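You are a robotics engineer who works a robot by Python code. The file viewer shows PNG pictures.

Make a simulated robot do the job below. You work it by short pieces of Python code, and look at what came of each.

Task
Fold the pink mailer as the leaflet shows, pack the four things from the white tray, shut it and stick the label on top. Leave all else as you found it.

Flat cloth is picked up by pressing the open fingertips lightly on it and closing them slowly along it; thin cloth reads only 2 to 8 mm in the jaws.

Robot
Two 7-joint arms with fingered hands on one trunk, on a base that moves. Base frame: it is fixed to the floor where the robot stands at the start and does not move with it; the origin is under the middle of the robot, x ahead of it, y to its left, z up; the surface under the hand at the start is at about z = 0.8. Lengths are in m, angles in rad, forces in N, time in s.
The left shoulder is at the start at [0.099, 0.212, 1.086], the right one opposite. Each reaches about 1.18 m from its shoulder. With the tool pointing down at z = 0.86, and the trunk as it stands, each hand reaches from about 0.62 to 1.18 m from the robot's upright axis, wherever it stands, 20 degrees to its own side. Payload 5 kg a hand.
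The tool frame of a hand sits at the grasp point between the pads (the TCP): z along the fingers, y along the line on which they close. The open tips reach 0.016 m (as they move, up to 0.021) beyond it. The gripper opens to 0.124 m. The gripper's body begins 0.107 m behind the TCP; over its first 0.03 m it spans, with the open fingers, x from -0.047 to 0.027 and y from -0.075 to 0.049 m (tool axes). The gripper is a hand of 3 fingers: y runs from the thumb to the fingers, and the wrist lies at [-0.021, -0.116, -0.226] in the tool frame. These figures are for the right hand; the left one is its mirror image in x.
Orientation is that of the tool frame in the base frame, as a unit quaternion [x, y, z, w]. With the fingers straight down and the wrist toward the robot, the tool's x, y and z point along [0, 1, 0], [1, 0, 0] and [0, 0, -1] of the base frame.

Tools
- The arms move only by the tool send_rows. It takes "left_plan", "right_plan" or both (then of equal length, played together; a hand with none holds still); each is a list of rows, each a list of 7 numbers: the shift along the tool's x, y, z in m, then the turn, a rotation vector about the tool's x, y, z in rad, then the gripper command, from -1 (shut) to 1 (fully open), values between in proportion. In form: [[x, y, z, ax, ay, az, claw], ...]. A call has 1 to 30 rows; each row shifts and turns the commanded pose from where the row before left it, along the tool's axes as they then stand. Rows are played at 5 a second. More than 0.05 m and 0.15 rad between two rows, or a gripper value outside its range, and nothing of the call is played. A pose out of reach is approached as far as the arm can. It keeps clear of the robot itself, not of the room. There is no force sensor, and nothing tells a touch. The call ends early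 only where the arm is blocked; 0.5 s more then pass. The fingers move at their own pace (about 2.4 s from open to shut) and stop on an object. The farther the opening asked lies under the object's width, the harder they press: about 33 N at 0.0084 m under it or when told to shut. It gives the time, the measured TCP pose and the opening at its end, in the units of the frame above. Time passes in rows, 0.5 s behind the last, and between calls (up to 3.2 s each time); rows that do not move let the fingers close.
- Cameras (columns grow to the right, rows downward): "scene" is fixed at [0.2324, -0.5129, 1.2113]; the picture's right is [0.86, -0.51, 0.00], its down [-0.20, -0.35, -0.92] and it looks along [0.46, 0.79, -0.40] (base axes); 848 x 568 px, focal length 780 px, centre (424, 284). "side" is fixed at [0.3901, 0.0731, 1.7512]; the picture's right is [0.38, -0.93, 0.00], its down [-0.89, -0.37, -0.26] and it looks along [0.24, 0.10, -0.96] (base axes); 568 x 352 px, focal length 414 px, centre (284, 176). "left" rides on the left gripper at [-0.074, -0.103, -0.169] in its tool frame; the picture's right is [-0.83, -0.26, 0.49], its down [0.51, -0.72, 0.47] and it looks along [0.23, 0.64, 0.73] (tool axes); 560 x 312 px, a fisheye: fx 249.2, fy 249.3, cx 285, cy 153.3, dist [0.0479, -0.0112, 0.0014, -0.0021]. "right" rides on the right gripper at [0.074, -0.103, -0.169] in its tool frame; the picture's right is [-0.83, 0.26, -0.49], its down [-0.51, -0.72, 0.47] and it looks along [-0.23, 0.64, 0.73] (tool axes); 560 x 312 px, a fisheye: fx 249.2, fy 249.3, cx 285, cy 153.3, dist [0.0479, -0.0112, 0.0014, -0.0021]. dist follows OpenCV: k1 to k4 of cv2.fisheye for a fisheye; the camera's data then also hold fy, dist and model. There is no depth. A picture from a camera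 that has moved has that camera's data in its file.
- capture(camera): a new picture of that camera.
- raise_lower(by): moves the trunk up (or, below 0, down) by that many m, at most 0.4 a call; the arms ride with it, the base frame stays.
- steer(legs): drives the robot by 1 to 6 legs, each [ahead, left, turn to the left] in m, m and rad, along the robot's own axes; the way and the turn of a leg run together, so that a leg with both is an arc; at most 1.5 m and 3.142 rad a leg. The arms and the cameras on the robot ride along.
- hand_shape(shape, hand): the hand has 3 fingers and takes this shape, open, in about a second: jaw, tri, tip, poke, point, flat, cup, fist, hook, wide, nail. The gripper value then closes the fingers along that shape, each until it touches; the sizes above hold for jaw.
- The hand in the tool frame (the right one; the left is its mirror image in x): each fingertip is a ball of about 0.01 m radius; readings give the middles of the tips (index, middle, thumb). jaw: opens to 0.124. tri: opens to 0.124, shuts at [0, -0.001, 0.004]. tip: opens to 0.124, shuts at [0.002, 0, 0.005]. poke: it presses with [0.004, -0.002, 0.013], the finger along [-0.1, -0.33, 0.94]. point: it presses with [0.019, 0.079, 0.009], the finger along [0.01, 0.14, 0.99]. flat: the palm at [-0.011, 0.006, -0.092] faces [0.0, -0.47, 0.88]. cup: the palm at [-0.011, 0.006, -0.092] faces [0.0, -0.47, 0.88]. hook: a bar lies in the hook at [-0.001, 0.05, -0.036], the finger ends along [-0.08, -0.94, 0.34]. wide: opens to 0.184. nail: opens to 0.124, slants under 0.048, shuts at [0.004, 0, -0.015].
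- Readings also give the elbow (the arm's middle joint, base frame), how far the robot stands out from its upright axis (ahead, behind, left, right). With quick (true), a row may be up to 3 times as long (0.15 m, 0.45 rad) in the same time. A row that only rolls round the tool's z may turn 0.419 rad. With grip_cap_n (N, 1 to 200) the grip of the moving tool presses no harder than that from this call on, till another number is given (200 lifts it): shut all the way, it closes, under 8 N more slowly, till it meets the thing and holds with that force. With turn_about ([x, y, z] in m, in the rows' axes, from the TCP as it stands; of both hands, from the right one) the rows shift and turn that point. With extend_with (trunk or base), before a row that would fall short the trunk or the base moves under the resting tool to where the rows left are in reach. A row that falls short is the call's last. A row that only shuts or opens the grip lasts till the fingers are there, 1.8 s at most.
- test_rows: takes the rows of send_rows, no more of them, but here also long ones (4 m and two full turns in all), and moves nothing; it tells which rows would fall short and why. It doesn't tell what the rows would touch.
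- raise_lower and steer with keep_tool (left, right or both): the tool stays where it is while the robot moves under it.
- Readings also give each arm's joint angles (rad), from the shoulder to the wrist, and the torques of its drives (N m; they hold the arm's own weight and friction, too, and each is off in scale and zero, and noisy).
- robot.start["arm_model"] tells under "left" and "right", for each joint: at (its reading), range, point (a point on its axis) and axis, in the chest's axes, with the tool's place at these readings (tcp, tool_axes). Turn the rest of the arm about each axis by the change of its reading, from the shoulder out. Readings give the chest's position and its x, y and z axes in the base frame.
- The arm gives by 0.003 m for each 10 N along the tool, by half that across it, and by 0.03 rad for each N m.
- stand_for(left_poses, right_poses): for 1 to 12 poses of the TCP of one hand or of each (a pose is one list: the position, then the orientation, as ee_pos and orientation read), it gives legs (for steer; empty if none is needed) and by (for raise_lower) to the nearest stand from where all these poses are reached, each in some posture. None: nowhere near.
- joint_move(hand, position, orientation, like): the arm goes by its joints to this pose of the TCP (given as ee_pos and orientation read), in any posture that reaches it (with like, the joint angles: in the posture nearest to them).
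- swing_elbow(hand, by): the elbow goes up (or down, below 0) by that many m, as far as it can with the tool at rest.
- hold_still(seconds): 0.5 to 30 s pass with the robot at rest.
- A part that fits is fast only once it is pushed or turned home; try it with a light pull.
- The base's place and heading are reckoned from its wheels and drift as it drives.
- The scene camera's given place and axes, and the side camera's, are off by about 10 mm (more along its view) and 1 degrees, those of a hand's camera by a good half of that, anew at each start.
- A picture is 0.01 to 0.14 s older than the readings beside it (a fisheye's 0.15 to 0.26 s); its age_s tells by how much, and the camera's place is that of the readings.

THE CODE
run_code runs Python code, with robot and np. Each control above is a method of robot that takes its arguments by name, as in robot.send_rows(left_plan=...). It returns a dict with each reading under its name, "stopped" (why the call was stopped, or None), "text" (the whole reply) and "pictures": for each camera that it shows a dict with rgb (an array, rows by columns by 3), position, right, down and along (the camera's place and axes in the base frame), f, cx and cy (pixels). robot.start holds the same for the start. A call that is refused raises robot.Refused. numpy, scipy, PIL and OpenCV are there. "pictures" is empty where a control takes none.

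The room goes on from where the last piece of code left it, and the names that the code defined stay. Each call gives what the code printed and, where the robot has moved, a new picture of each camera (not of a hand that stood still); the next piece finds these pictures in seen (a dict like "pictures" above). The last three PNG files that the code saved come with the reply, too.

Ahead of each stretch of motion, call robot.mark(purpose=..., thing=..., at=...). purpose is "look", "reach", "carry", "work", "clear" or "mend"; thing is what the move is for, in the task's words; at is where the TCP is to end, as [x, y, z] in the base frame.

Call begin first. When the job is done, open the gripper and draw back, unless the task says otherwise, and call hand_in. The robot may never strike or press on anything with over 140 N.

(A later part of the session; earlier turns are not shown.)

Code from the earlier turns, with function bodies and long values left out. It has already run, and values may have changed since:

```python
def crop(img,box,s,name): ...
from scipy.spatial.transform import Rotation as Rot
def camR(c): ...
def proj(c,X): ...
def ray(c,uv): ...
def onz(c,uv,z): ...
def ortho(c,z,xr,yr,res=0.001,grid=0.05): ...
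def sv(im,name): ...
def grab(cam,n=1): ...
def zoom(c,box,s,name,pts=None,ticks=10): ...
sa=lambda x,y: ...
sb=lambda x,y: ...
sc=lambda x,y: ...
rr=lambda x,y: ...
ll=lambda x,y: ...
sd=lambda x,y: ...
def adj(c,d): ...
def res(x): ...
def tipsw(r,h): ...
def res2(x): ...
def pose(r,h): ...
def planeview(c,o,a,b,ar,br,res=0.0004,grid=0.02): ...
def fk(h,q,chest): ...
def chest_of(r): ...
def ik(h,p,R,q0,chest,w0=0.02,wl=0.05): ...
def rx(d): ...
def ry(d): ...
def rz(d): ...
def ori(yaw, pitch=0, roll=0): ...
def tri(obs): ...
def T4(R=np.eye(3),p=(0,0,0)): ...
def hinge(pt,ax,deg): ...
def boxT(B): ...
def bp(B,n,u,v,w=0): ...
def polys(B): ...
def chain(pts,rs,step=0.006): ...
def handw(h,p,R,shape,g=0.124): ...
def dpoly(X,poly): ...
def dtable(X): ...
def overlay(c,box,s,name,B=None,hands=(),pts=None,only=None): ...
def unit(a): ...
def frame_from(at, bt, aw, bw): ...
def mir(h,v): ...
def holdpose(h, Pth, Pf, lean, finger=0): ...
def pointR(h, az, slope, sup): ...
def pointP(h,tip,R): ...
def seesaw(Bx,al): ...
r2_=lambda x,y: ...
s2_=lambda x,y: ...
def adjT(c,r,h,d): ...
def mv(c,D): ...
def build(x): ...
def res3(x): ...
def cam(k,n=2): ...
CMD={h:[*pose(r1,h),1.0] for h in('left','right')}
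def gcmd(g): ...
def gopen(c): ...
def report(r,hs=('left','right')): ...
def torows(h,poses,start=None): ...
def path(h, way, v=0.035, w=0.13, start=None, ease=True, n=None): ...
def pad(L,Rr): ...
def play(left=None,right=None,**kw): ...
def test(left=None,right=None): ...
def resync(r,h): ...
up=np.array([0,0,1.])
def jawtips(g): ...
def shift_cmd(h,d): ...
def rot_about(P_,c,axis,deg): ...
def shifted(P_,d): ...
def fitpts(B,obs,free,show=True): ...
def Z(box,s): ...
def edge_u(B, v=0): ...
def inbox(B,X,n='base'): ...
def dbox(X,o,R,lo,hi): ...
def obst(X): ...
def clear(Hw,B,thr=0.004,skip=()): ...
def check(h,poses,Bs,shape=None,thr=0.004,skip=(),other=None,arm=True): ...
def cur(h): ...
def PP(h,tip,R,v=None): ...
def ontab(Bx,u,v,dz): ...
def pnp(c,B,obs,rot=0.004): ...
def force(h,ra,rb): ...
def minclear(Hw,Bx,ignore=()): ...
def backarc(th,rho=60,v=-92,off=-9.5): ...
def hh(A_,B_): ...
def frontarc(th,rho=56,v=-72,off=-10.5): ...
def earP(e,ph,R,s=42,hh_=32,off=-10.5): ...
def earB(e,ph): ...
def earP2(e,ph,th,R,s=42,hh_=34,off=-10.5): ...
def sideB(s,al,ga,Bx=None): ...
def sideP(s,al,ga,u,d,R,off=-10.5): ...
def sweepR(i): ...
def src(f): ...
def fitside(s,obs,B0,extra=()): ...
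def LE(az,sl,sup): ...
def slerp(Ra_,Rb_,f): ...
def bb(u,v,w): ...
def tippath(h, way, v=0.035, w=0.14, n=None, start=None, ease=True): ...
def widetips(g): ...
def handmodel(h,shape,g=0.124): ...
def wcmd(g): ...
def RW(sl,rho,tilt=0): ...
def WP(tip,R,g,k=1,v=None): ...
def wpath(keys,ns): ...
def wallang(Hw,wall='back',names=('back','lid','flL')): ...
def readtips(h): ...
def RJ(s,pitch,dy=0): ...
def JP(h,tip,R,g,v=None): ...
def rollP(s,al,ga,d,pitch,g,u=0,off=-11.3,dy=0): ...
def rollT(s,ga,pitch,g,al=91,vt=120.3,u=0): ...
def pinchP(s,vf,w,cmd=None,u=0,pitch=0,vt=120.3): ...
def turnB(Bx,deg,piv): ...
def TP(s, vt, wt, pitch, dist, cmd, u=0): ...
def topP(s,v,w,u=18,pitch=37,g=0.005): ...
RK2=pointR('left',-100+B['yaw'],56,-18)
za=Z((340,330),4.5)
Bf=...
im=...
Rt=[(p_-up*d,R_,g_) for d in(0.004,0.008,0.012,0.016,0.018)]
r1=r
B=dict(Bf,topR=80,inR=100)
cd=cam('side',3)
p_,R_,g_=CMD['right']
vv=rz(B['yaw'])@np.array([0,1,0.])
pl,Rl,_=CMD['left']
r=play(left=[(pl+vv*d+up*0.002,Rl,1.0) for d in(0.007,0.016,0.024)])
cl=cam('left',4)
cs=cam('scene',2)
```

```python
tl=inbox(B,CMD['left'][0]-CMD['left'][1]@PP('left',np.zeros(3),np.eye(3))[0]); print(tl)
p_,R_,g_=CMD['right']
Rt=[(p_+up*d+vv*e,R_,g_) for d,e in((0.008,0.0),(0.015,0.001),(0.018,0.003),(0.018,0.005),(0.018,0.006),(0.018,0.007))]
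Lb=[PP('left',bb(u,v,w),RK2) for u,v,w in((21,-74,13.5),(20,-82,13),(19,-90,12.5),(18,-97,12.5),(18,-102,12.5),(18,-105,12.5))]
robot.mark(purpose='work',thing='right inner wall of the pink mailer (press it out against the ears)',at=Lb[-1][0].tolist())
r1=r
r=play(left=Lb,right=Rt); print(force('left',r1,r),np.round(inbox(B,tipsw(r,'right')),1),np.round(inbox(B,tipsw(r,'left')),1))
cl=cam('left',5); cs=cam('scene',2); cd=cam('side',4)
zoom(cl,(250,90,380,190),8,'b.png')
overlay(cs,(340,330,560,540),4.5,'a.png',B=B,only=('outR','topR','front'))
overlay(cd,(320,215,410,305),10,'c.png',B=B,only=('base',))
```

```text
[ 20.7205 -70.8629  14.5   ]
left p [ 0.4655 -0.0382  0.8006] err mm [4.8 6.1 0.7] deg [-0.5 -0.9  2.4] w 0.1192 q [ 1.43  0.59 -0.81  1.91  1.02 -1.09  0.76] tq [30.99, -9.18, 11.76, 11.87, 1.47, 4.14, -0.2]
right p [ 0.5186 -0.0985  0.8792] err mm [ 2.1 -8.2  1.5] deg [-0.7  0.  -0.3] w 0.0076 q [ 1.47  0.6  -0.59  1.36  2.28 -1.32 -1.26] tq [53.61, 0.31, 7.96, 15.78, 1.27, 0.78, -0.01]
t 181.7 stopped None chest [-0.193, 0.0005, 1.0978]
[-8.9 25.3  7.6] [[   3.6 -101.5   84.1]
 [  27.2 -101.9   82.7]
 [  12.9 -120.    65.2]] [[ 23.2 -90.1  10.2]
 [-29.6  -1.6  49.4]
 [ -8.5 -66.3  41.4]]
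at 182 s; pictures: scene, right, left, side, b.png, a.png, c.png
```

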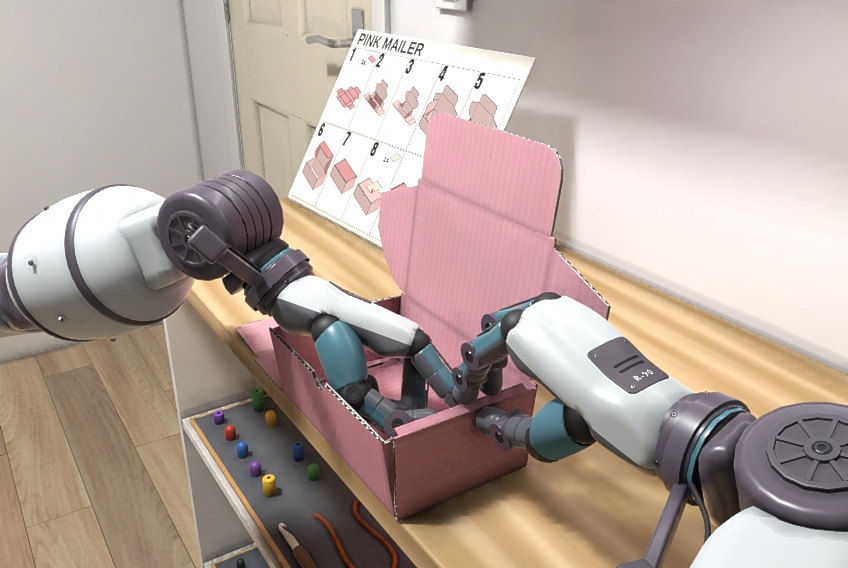

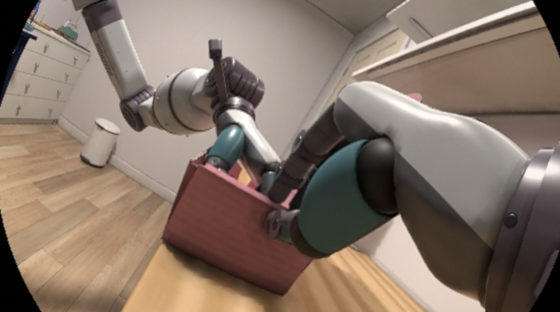

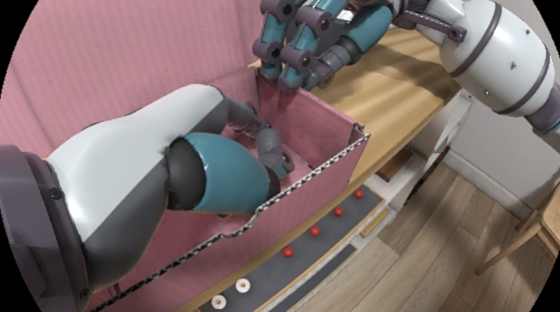

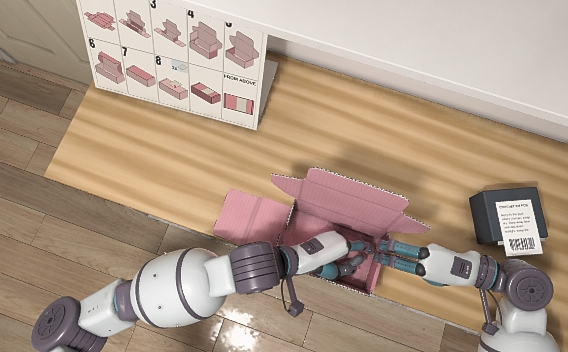

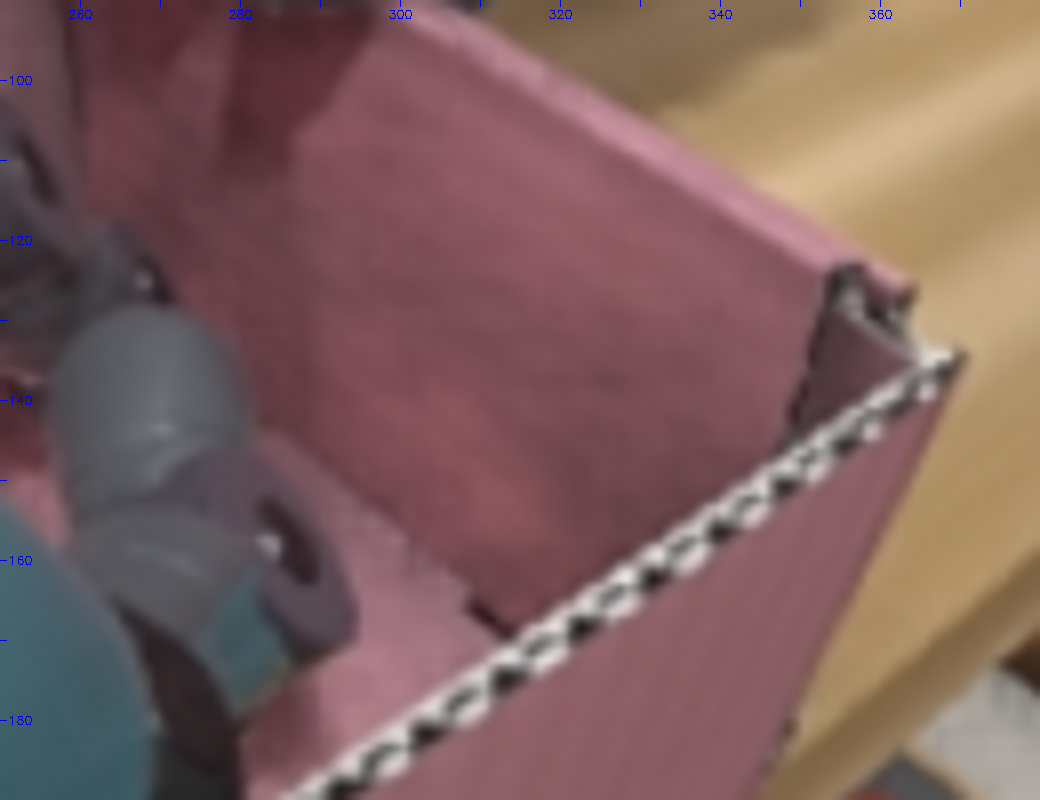

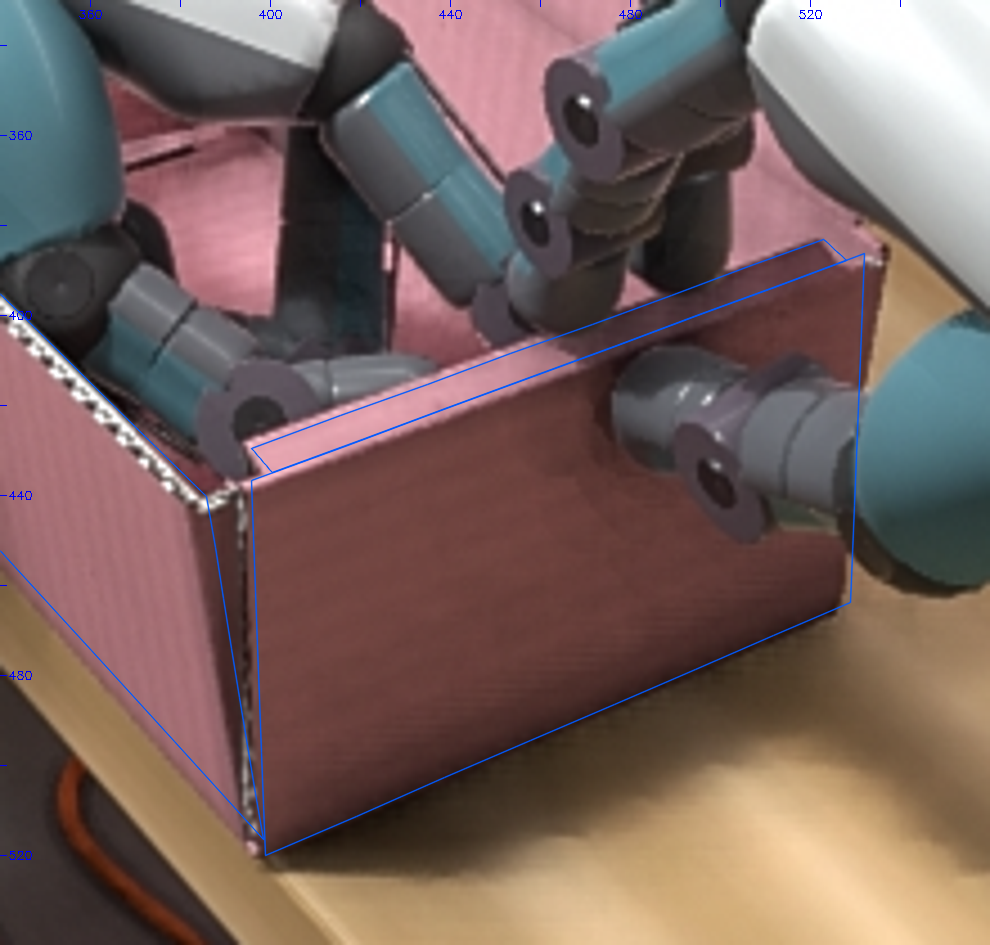

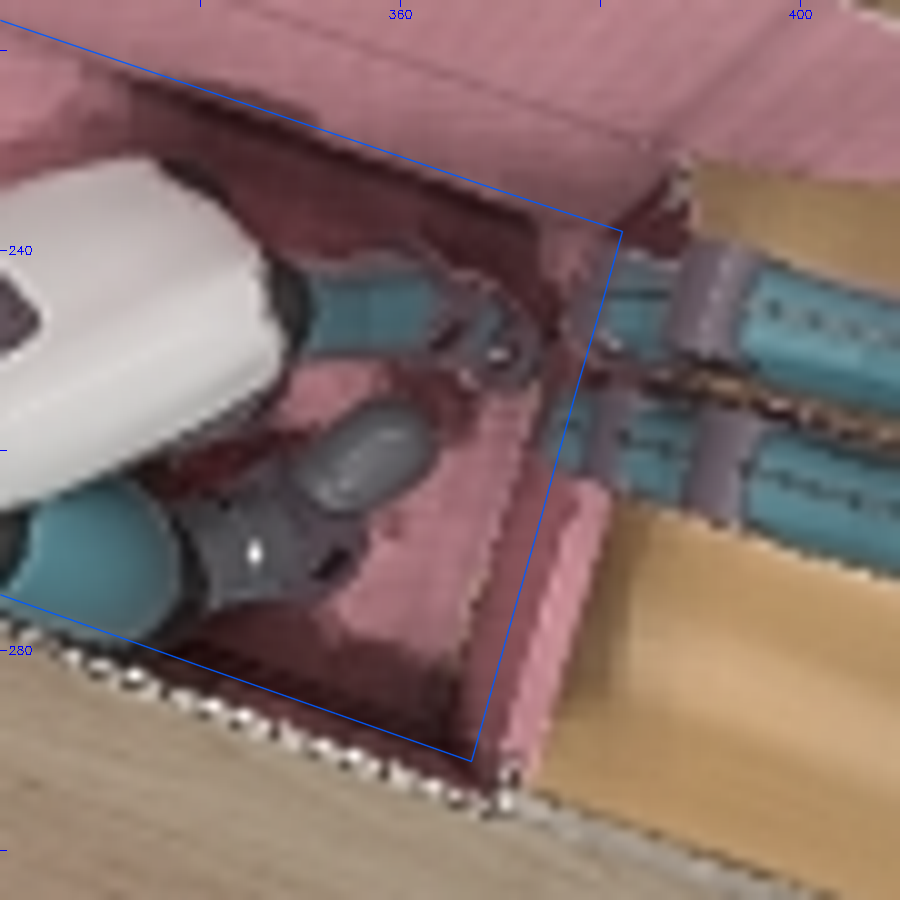

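```python
za=Z((340,330),4.5)
Bf=fitpts(B,[(cs,'outR',(-63,-108.5),za(256,853)),(cs,'outR',(63,-108.5),za(839,607)),(cs,'front',(-134.5,-105),za(203,505)),(cs,'outR',(-63,-182),za(242,488)),(cs,'base',(32.3,102),za(160,159))],['x','y','yaw','front','outR'])
B=dict(Bf,topR=72,inR=107); print(np.round(inbox(B,tipsw(r,'right')),1),np.round(inbox(B,tipsw(r,'left')),1))
def vP(s,v,w,u=14,pitch=0):
    # shut jaw: place of the two fingertips (they stand 5.5 mm from the TCP)
    sg=1 if s=='L' else -1; R=RJ(s,pitch); return (bb(u,sg*v,w)-R@np.array([-0.004*(-sg),0.0055,0.005]),R,-1.0)
tl=inbox(B,CMD['left'][0]-CMD['left'][1]@PP('left',np.zeros(3),np.eye(3))[0]); print(tl)
Lb=[PP('left',bb(tl[0]+2,v,w),RK2) for v,w in((-102,7),(-100,1),(-98,-4),(-97.5,-6))]
Rt=[tuple(CMD['right'])]*3+path('right',[topP('R',103,95,u=14,pitch=42)+(0.006,),vP('R',101,97,pitch=0)],w=0.14)
Hl=handw('left',*PP('left',bb(tl[0]+2,-91,7),RK2)[:2],'point')
check('right',Rt[4:],B,thr=0.004,other=Hl); check('right',[vP('R',101,82)],B,thr=0.004,other=Hl); print(len(Rt))
print(clear(handw('left',*PP('left',bb(tl[0]+2,-91,2),RK2)[:2],'point'),B,0.006))
```

```text
{'x': 0.5018, 'y': 0.0135, 'yaw': 1.7, 'front': 83.3, 'outR': 90.6} res [0.9 2.2 2.6 0.7 1.8]
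[[   5.2 -100.9   84.1]
 [  28.8 -100.8   82.7]
 [  14.9 -119.2   65.2]] [[ 24.6 -89.1  10.2]
 [-29.9  -1.6  49.4]
 [ -7.6 -65.9  41.4]]
[  19.6472 -104.1373   12.5   ]
right 9 {'index/topR': (1.6, 0), 'index/inR': (1.6, 0), 'middle/topR': (2.7, 0), 'middle/inR': (2.7, 0), 'thumb/ebR': (1.4, 0), 'thumb/outR': (-4.0, 0), 'thumb/topR': (-3.3, 0), 'thumb/inR': (2.2, 0)}
   q range [ 1.48  0.62 -0.97  1.4   1.73 -1.5  -1.21] [ 1.88  0.67 -0.6   1.52  2.24 -1.29 -0.77]
right 1 {'index/outR': (2.2, 0), 'index/topR': (-3.5, 0), 'index/inR': (-3.5, 0), 'middle/ebR': (3.8, 0), 'middle/outR': (3.1, 0), 'middle/topR': (-2.7, 0), 'middle/inR': (-2.7, 0), 'thumb/outR': (1.4, 0), 'thumb/topR': (1.4, 0)}
   q range [ 1.83  0.61 -0.93  1.52  1.7  -1.51 -0.78] [ 1.83  0.61 -0.93  1.52  1.7  -1.51 -0.78]
13
{'index/table': -7.5, 'index/base': -9.5, 'index/ebR': 3.7, 'index/outR': 6.0, 'index/inR': -0.9, 'middle/base': 4.7, 'thumb/front': 3.8, 'palm/front': 1.6}
at 182 s; pictures: none, as the robot has not moved
```

```python
robot.mark(purpose='reach',thing='top of the right side wall of the pink mailer',at=Rt[-1][0].tolist())
r=play(left=Lb,right=Rt); print(force('left',r1,r),np.round(inbox(B,tipsw(r,'right')),1),np.round(inbox(B,tipsw(r,'left')),1))
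cl=cam('left',4); cr=cam('right',3); cd=cam('side',3)
overlay(cl,(220,10,400,190),5.5,'b.png',B=B,only=('inR','topR'))
overlay(cr,(190,120,340,270),6.5,'a.png',B=B,only=('outR','topR'),pts=tipsw(r,'right'))
overlay(cd,(195,160,435,320),4.5,'c.png',B=B)
```

```text
left p [ 0.4665 -0.039   0.788 ] err mm [ 4.  -1.4  6.6] deg [-1.7 -2.1 -0.2] w 0.0 q [ 1.4   0.6  -0.81  1.89  1.06 -1.03  0.67] tq [21.73, 9.21, 8.33, 3.97, -0.43, -3.19, -0.19]
right p [ 0.5161 -0.093   0.9023] err mm [ 1.2 -0.4 -1.3] deg [ 0.2 -0.3 -0.1] w 0.0 q [ 1.89  0.63 -0.99  1.51  1.74 -1.48 -0.78] tq [63.16, 4.28, 19.15, 5.27, 0.79, 0.67, -0.03]
t 185.0 stopped None chest [-0.1933, 0.0005, 1.0997]
[ 1.1 -0.3 18.5] [[   2.9 -100.1   96.6]
 [  27.  -104.7   98.6]
 [  12.1 -111.3   98.4]] [[  27.7 -100.6    7.8]
 [ -27.7   -1.8   35.9]
 [  -9.   -67.6   28.4]]
at 185 s; pictures: scene, right, left, side, b.png, a.png, c.png
```

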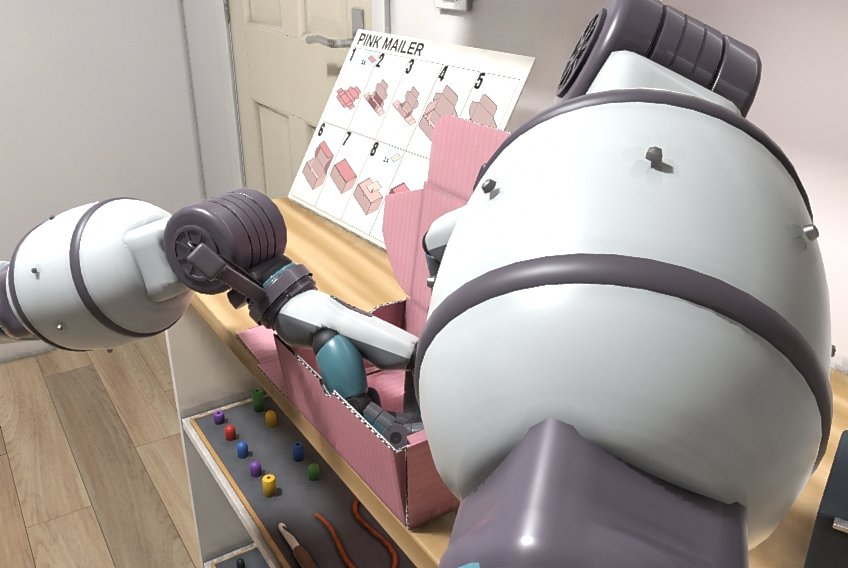

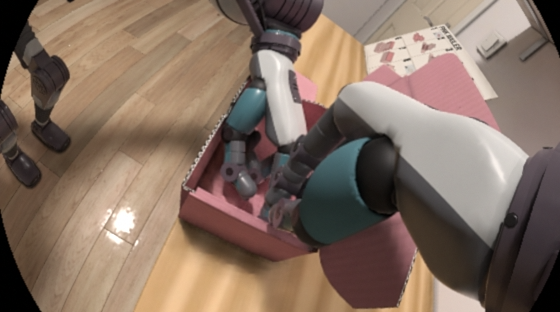

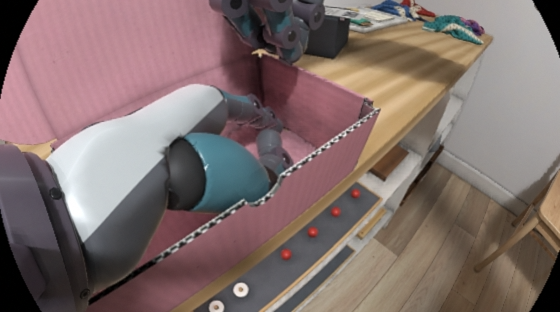

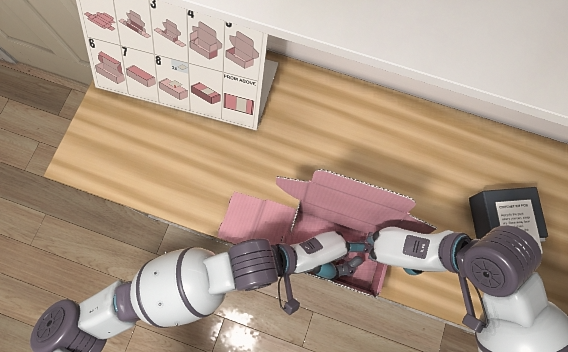

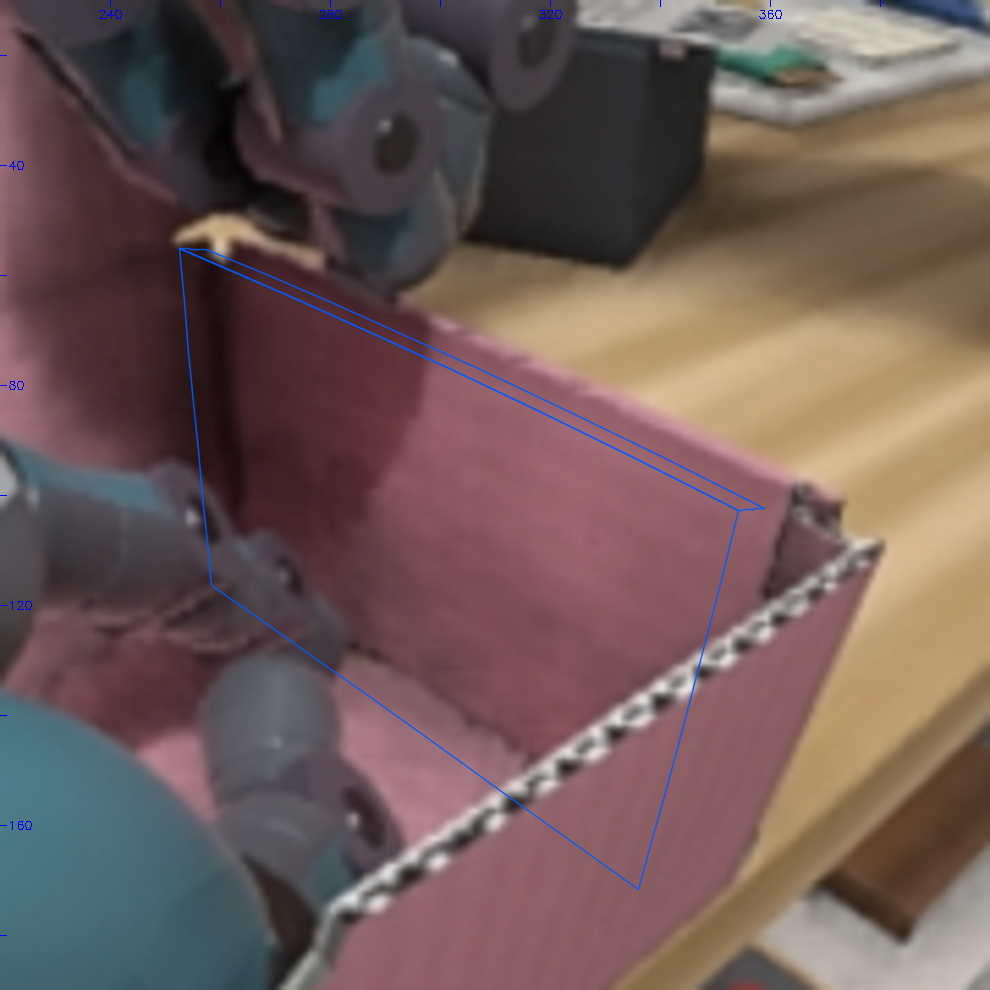

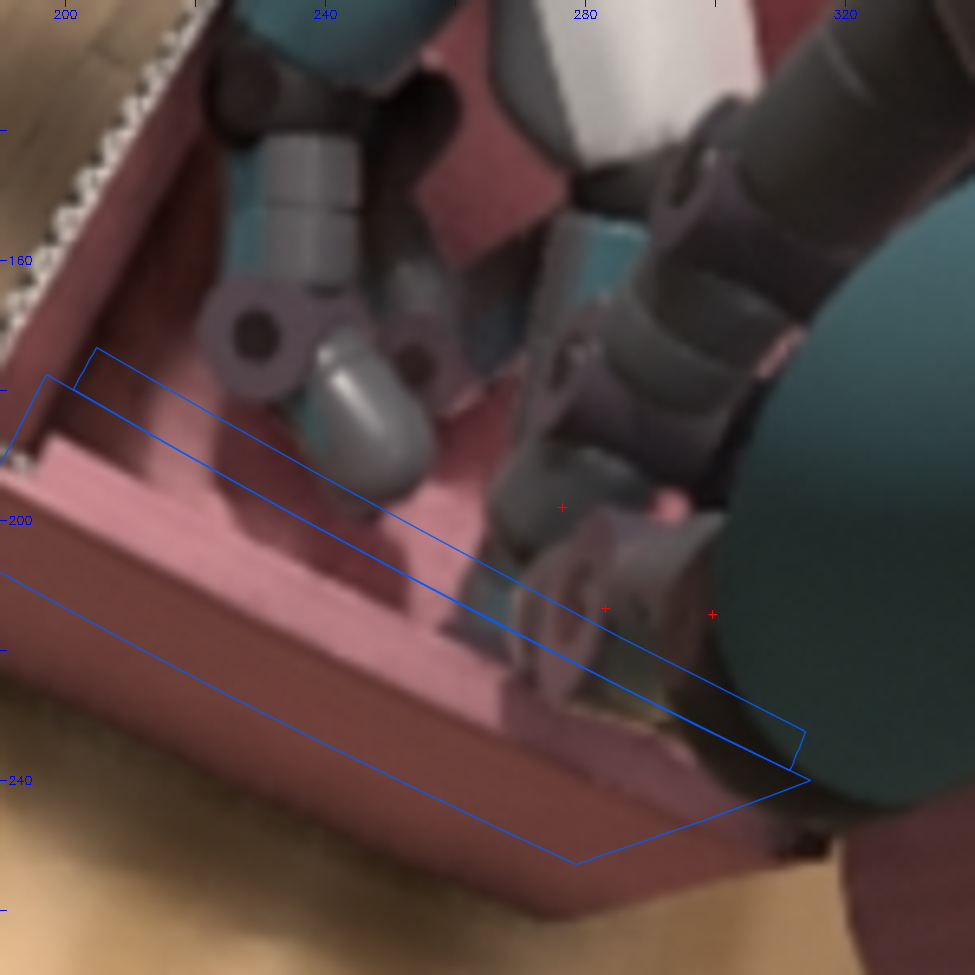

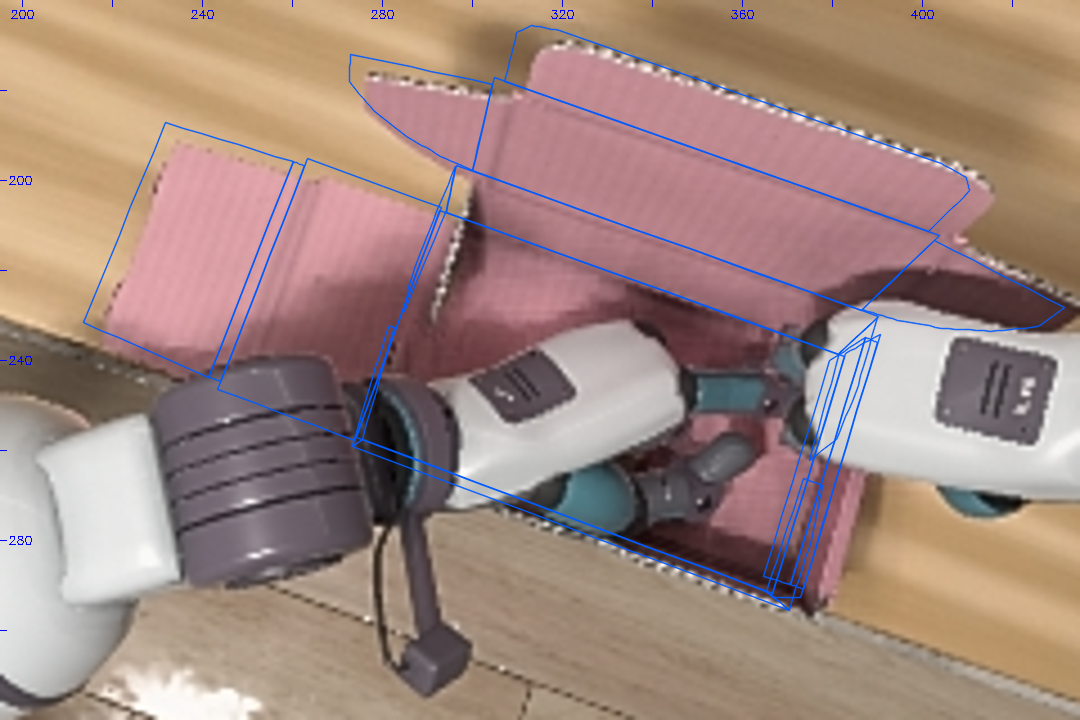

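```python
cs=cam('scene',3)
zc=Z((195,160),4.5); zr=Z((190,120),6.5); zl=Z((220,10),5.5)
zoom(cs,(220,280,480,545),4,'a.png'); zoom(cr,(165,160,335,275),6,'b.png')
```

```text
at 185 s; pictures: a.png, b.png
```

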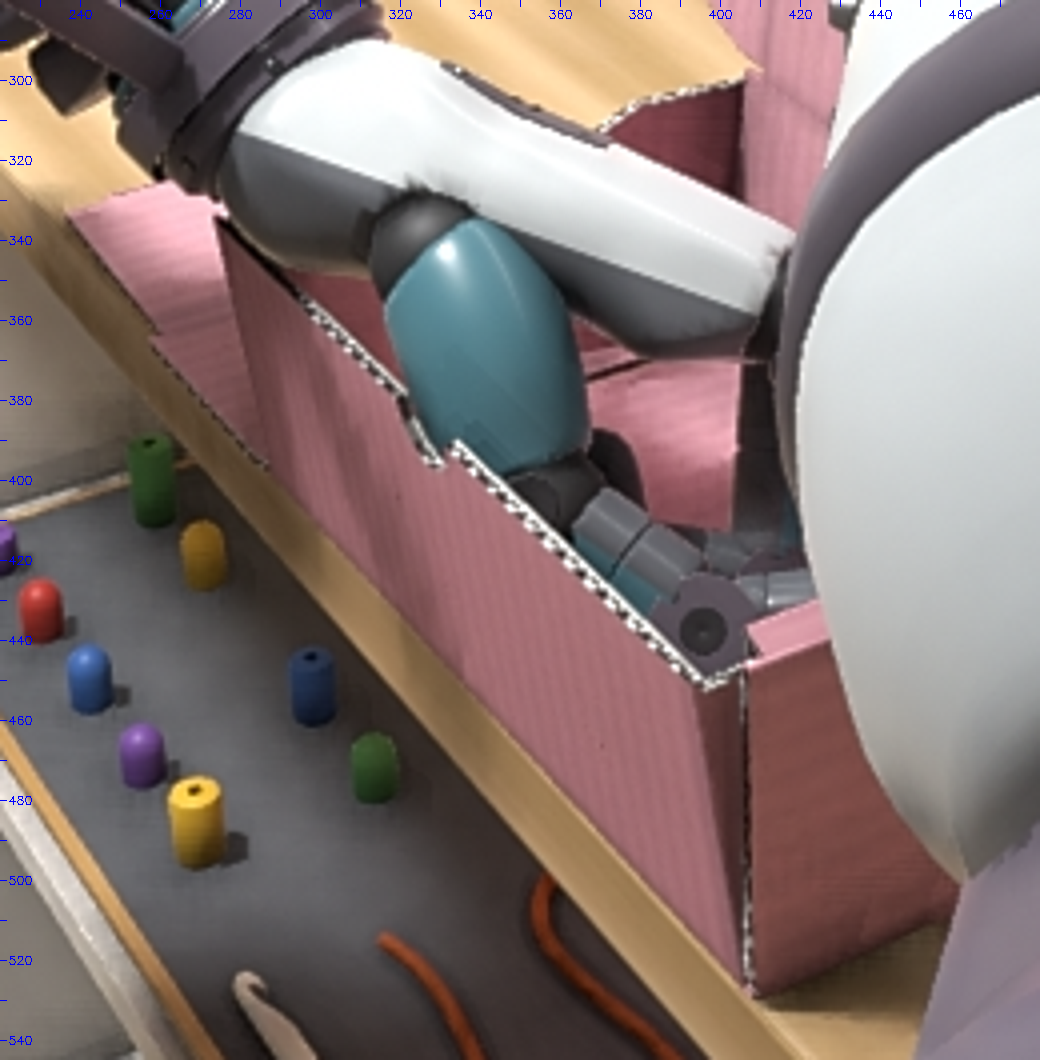

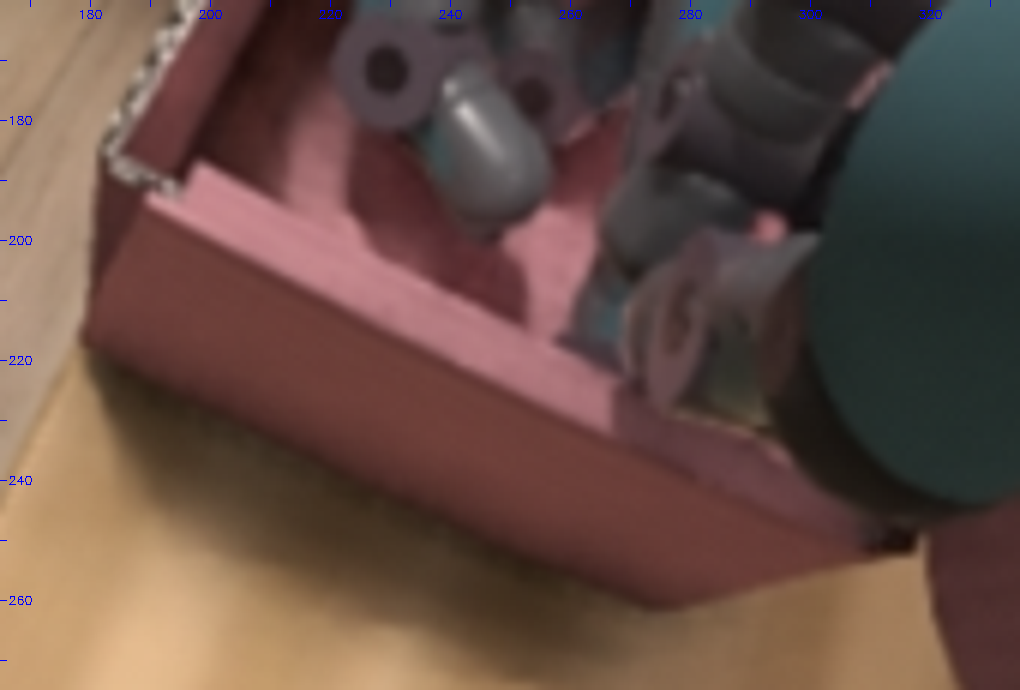

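```python
za=Z((220,280),4); zb=Z((165,160),6)
Bf=fitpts(B,[(cs,'outR',(-63,-108.5),za(752,997)),(cs,'front',(-134.5,-105),za(708,686)),(cs,'front',(-134.5,105),za(219,219)),(cs,'outR',(-63,-182),za(746,669)),(cs,'inL',(-55.5,258.5),za(66,217)),(cs,'outL',(-63,182),za(149,339)),(cs,'back',(134.7,105),za(745,80)),
 (cr,'outR',(-63,-108.5),zb(81,342)),(cr,'outR',(63,-108.5),zb(665,610)),(cr,'outR',(-63,-182),zb(145,201)),(cr,'outR',(63,-182),zb(915,549)),(cr,'front',(-134.5,-105),zb(108,160)),
 (cd,'inL',(55.5,258.5),zc(178,141)),(cd,'front',(-134.5,-105),zc(812,614)),(cd,'flL',(224,160.5),zc(366,76))],['x','y','yaw','front','back','outR'])
B=dict(Bf,topR=70,inR=110); print(np.round(inbox(B,tipsw(r,'right')),1),np.round(inbox(B,tipsw(r,'left')),1)); print(inbox(B,bp(B,'topR',14,-188.5,-0.85)),inbox(B,bp(B,'topR',14,-182,-0.85)))
overlay(cr,(165,160,335,275),6,'b.png',B=B,only=('outR','topR'))
```

```text
{'x': 0.5013, 'y': 0.0002, 'yaw': 3.2, 'front': 82.6, 'back': 83.5, 'outR': 90.5} res [2.1 1.6 0.9 1.  0.7 1.2 2.6 0.6 1.6 2.2 3.7 1.5 0.8 2.7 0.7]
[[  1.6 -86.8  96.6]
 [ 25.5 -92.1  98.6]
 [ 10.4 -98.2  98.4]] [[ 26.3 -88.    7.8]
 [-26.5  12.3  35.9]
 [ -9.6 -54.1  28.4]]
[  14.     -101.9686   76.4642] [  14.     -108.0971   74.2982]
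at 185 s; pictures: b.png
```

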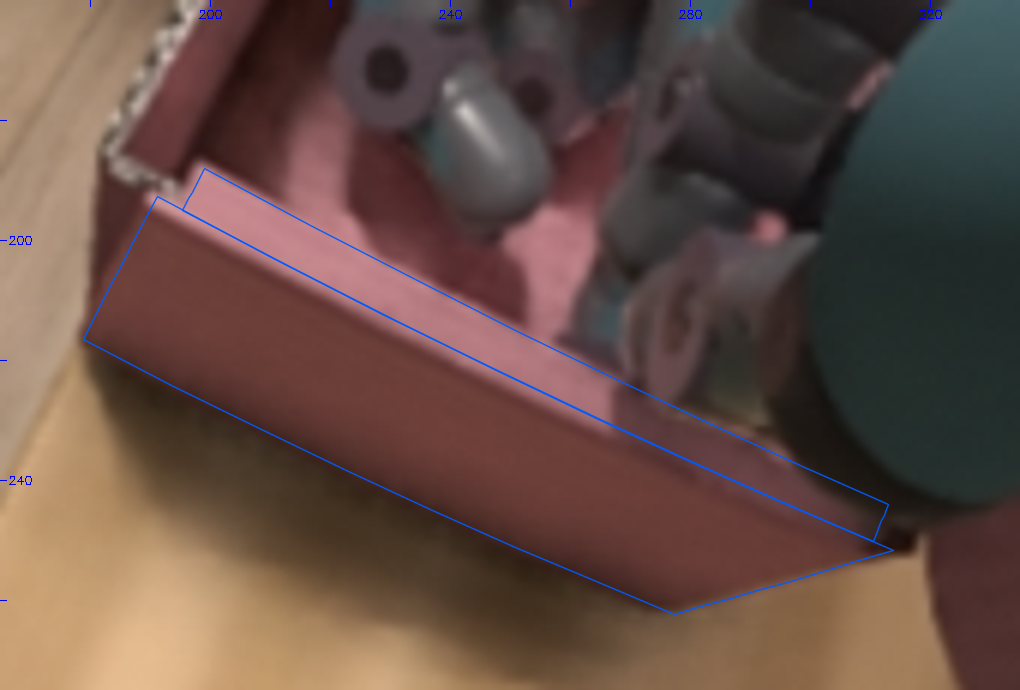

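```python
Rt=path('right',[topP('R',102,92,u=14,pitch=20)],n=4)+[topP('R',102,w,u=14,pitch=20) for w in(87,82,77,73)]
robot.mark(purpose='work',thing='top of the right side wall of the pink mailer (press the tabs into their slots)',at=topP('R',102,60,u=14,pitch=20)[0].tolist())
r=play(right=Rt[:4]); r2=r
r=play(right=Rt[4:]); print(force('right',r2,r),np.round(inbox(B,tipsw(r,'right')),1))
tl=inbox(B,CMD['left'][0]-CMD['left'][1]@PP('left',np.zeros(3),np.eye(3))[0]); print(tl)
Lb=[PP('left',bb(tl[0],v,w),RK2) for v,w in((-90,1),(-94,8),(-97,11),(-98,11.5))]
r=play(left=Lb); print(force('right',r2,r),force('left',r1,r),np.round(inbox(B,tipsw(r,'right')),1),np.round(inbox(B,tipsw(r,'left')[0]),1))
cl=cam('left',4); cs=cam('scene',3)
zoom(cl,(220,30,400,190),6,'b.png')
overlay(cs,(370,400,470,540),7,'a.png',B=B,only=('outR','topR','front'))
```

```text
right p [ 0.518  -0.1137  0.8929] err mm [ 0.3  0.8 -1. ] deg [-0.1 -0.3  0.3] w 0.0048 q [ 1.71  0.68 -0.81  1.46  1.97 -1.39 -1.  ] tq [61.46, 7.9, 17.59, 7.82, 1.05, 0.72, 0.23]
t 186.4 stopped None chest [-0.1931, 0.0002, 1.0997]
right p [ 0.5188 -0.1157  0.8853] err mm [ 1.1 -1.2 10.4] deg [ 0.7 -0.8  0.1] w 0.0066 q [ 1.7   0.68 -0.82  1.46  1.98 -1.36 -1.02] tq [37.47, 10.94, 5.89, 4.02, -1.69, -1.15, -0.1]
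t 187.7 stopped None chest [-0.1952, -0.0009, 1.0987]
[ 2.6 -4.2 22.7] [[   1.2 -103.7   83.5]
 [  26.3 -103.2   84.5]
 [  10.9 -127.9   76.1]]
[ 20.3424 -84.7134  -6.    ]
left p [ 0.4653 -0.0484  0.8031] err mm [2.1 2.5 4.2] deg [-0.8 -1.4  0.6] w 0.1188 q [ 1.44  0.57 -0.82  1.89  1.04 -1.09  0.72] tq [28.75, 3.99, 13.58, 8.26, 0.41, 0.24, -0.17]
t 189.1 stopped None chest [-0.1954, -0.0006, 1.099]
[ 0.3 -4.2 22.8] [0.4 3.9 8.4] [[  -0.1 -101.2   85.3]
 [  25.3 -100.9   84.8]
 [   9.8 -125.3   77.8]] [ 14.5 -86.7  10.8]
at 189 s; pictures: scene, right, left, side, b.png, a.png
```

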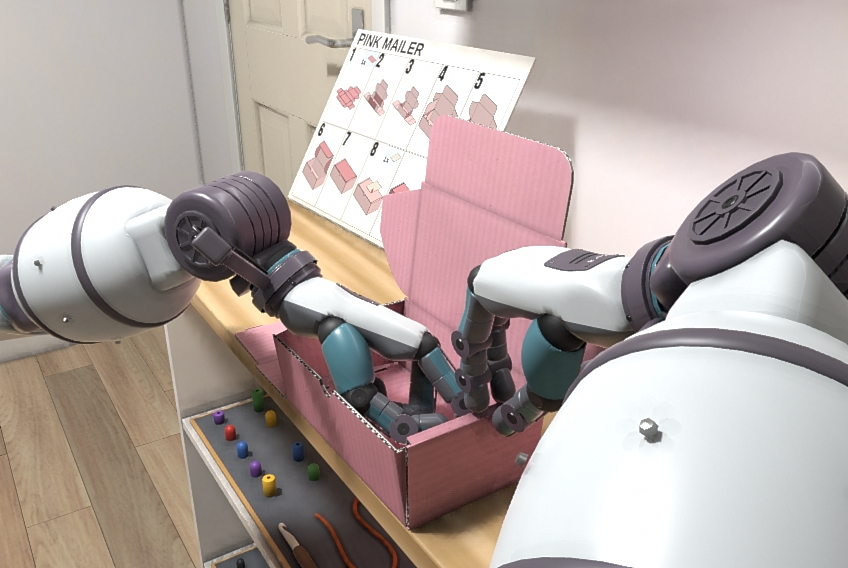

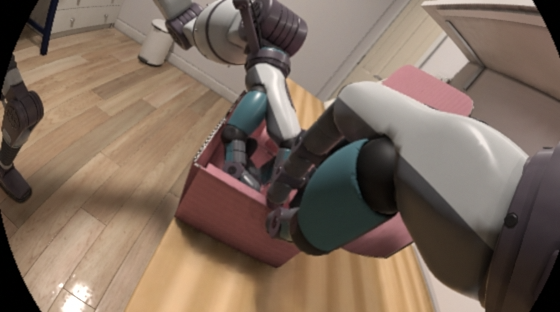

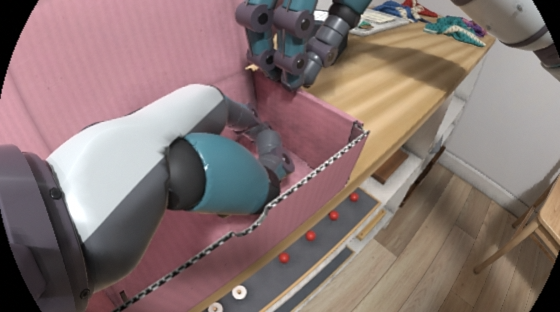

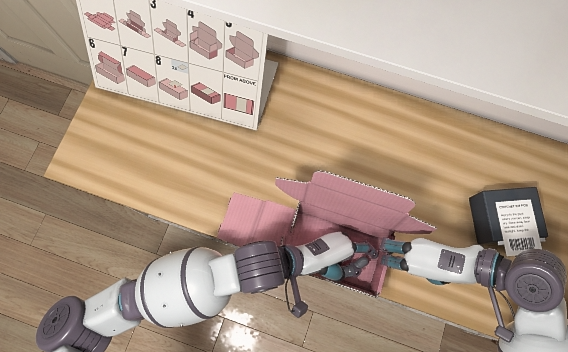

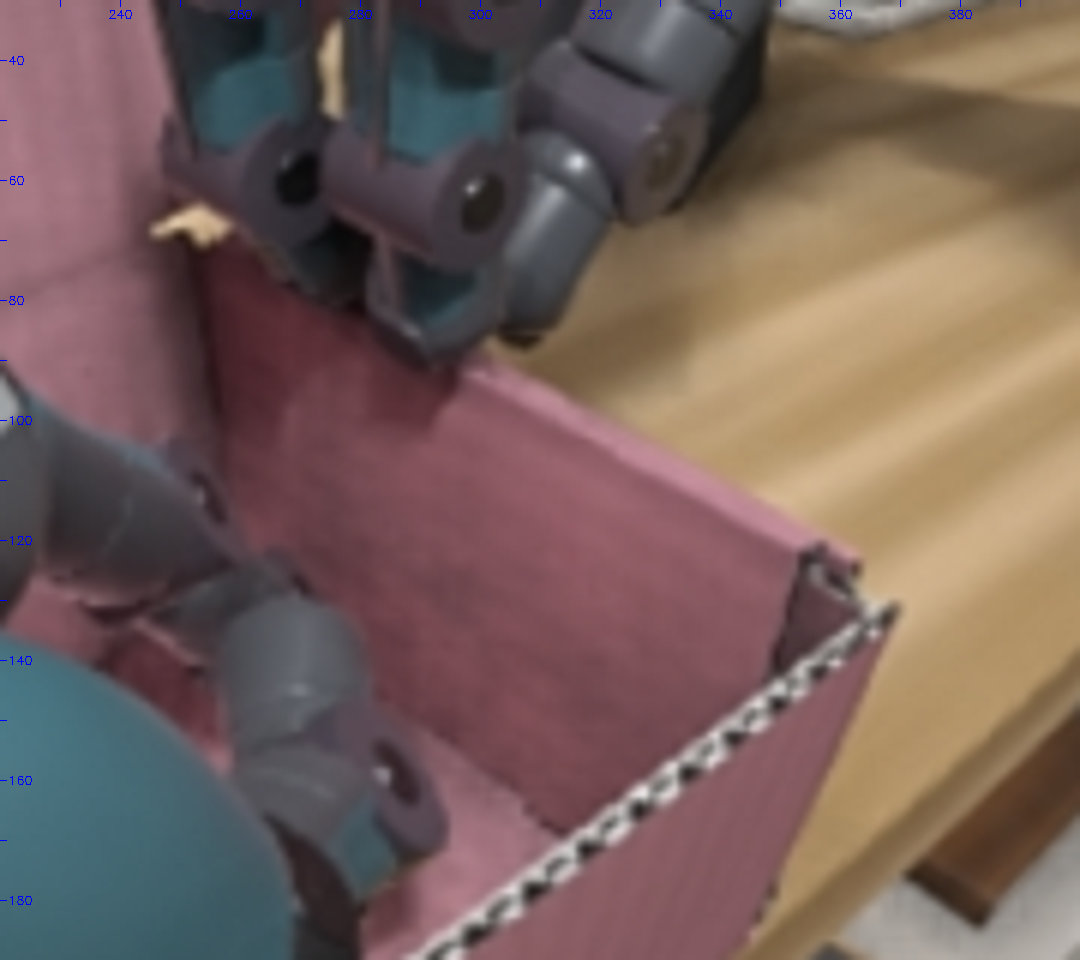

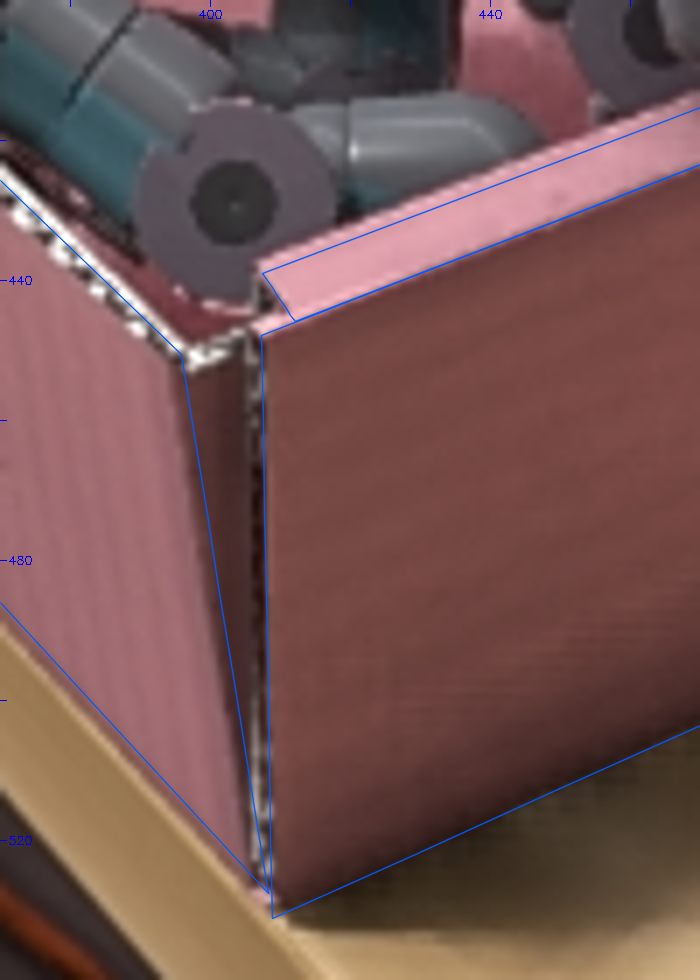

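```python
print(clear(handw('left',*pose(r,'left'),'point'),B,0.008),r['left_fingertips'])
RK3=pointR('left',-102+B['yaw'],54,-20)
print(np.degrees(Rot.from_matrix(RK3@RK2.T).as_rotvec()),clear(handw('left',*PP('left',bb(21,-100,13),RK3)[:2],'point'),B,0.012))
Lb=[PP('left',bb(22,v,13),slerp(RK2,RK3,f)) for v,f in((-100,0.5),(-103,1),(-106,1),(-108,1))]
p_,R_,g_=CMD['right']
r=play(left=Lb,right=[(p_+vv*e,R_,g_) for e in(0.001,0.002,0.003,0.004)]); print(force('right',r2,r),force('left',r1,r),np.round(inbox(B,tipsw(r,'right')),1),np.round(inbox(B,tipsw(r,'left')[0]),1))
cl=cam('left',4); cs=cam('scene',3); cd=cam('side',4)
zoom(cl,(220,30,400,190),6,'b.png')
overlay(cs,(370,400,470,540),7,'a.png',B=B,only=('outR','topR','front'))
overlay(cd,(330,215,420,305),10,'c.png',B=B,only=('base',))
```

```text
{'index/base': 6.4, 'index/ebR': -1.2, 'index/outR': 2.1, 'index/inR': -4.0, 'thumb/front': 7.4} [[-0.0125, 0.066, 0.0031], [0.014, -0.0085, -0.0688], [-0.0233, 0.0371, -0.0318]]
[-2.1211 -0.8956 -5.6985] {'index/table': 3.5, 'index/base': 1.5, 'index/ebR': -6.5, 'index/outR': -3.1, 'index/inR': -9.2}
left p [ 0.4735 -0.0507  0.7978] err mm [3.  4.5 0.2] deg [-0.  -0.3  0.9] w 0.1188 q [ 1.44  0.56 -0.81  1.83  1.16 -1.06  0.56] tq [35.14, -1.24, 18.18, 10.26, 0.55, 3.54, -0.01]
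right p [ 0.521  -0.114   0.8751] err mm [ 3.5 -3.5  0.2] deg [-0.2 -0.1  0.1] w 0.0037 q [ 1.7   0.68 -0.83  1.46  1.96 -1.37 -1.02] tq [56.54, 2.2, 14.42, 11.17, 1.69, 0.77, 0.16]
t 190.4 stopped None chest [-0.193, -0.0007, 1.099]
[ 2.7 -8.6  4.9] [-4.8 11.7  0.8] [[   3.5 -102.1   73.3]
 [  28.7 -102.    73.1]
 [  14.7 -131.1   62.5]] [ 21.5 -99.9  10. ]
at 191 s; pictures: scene, right, left, side, b.png, a.png, c.png
```

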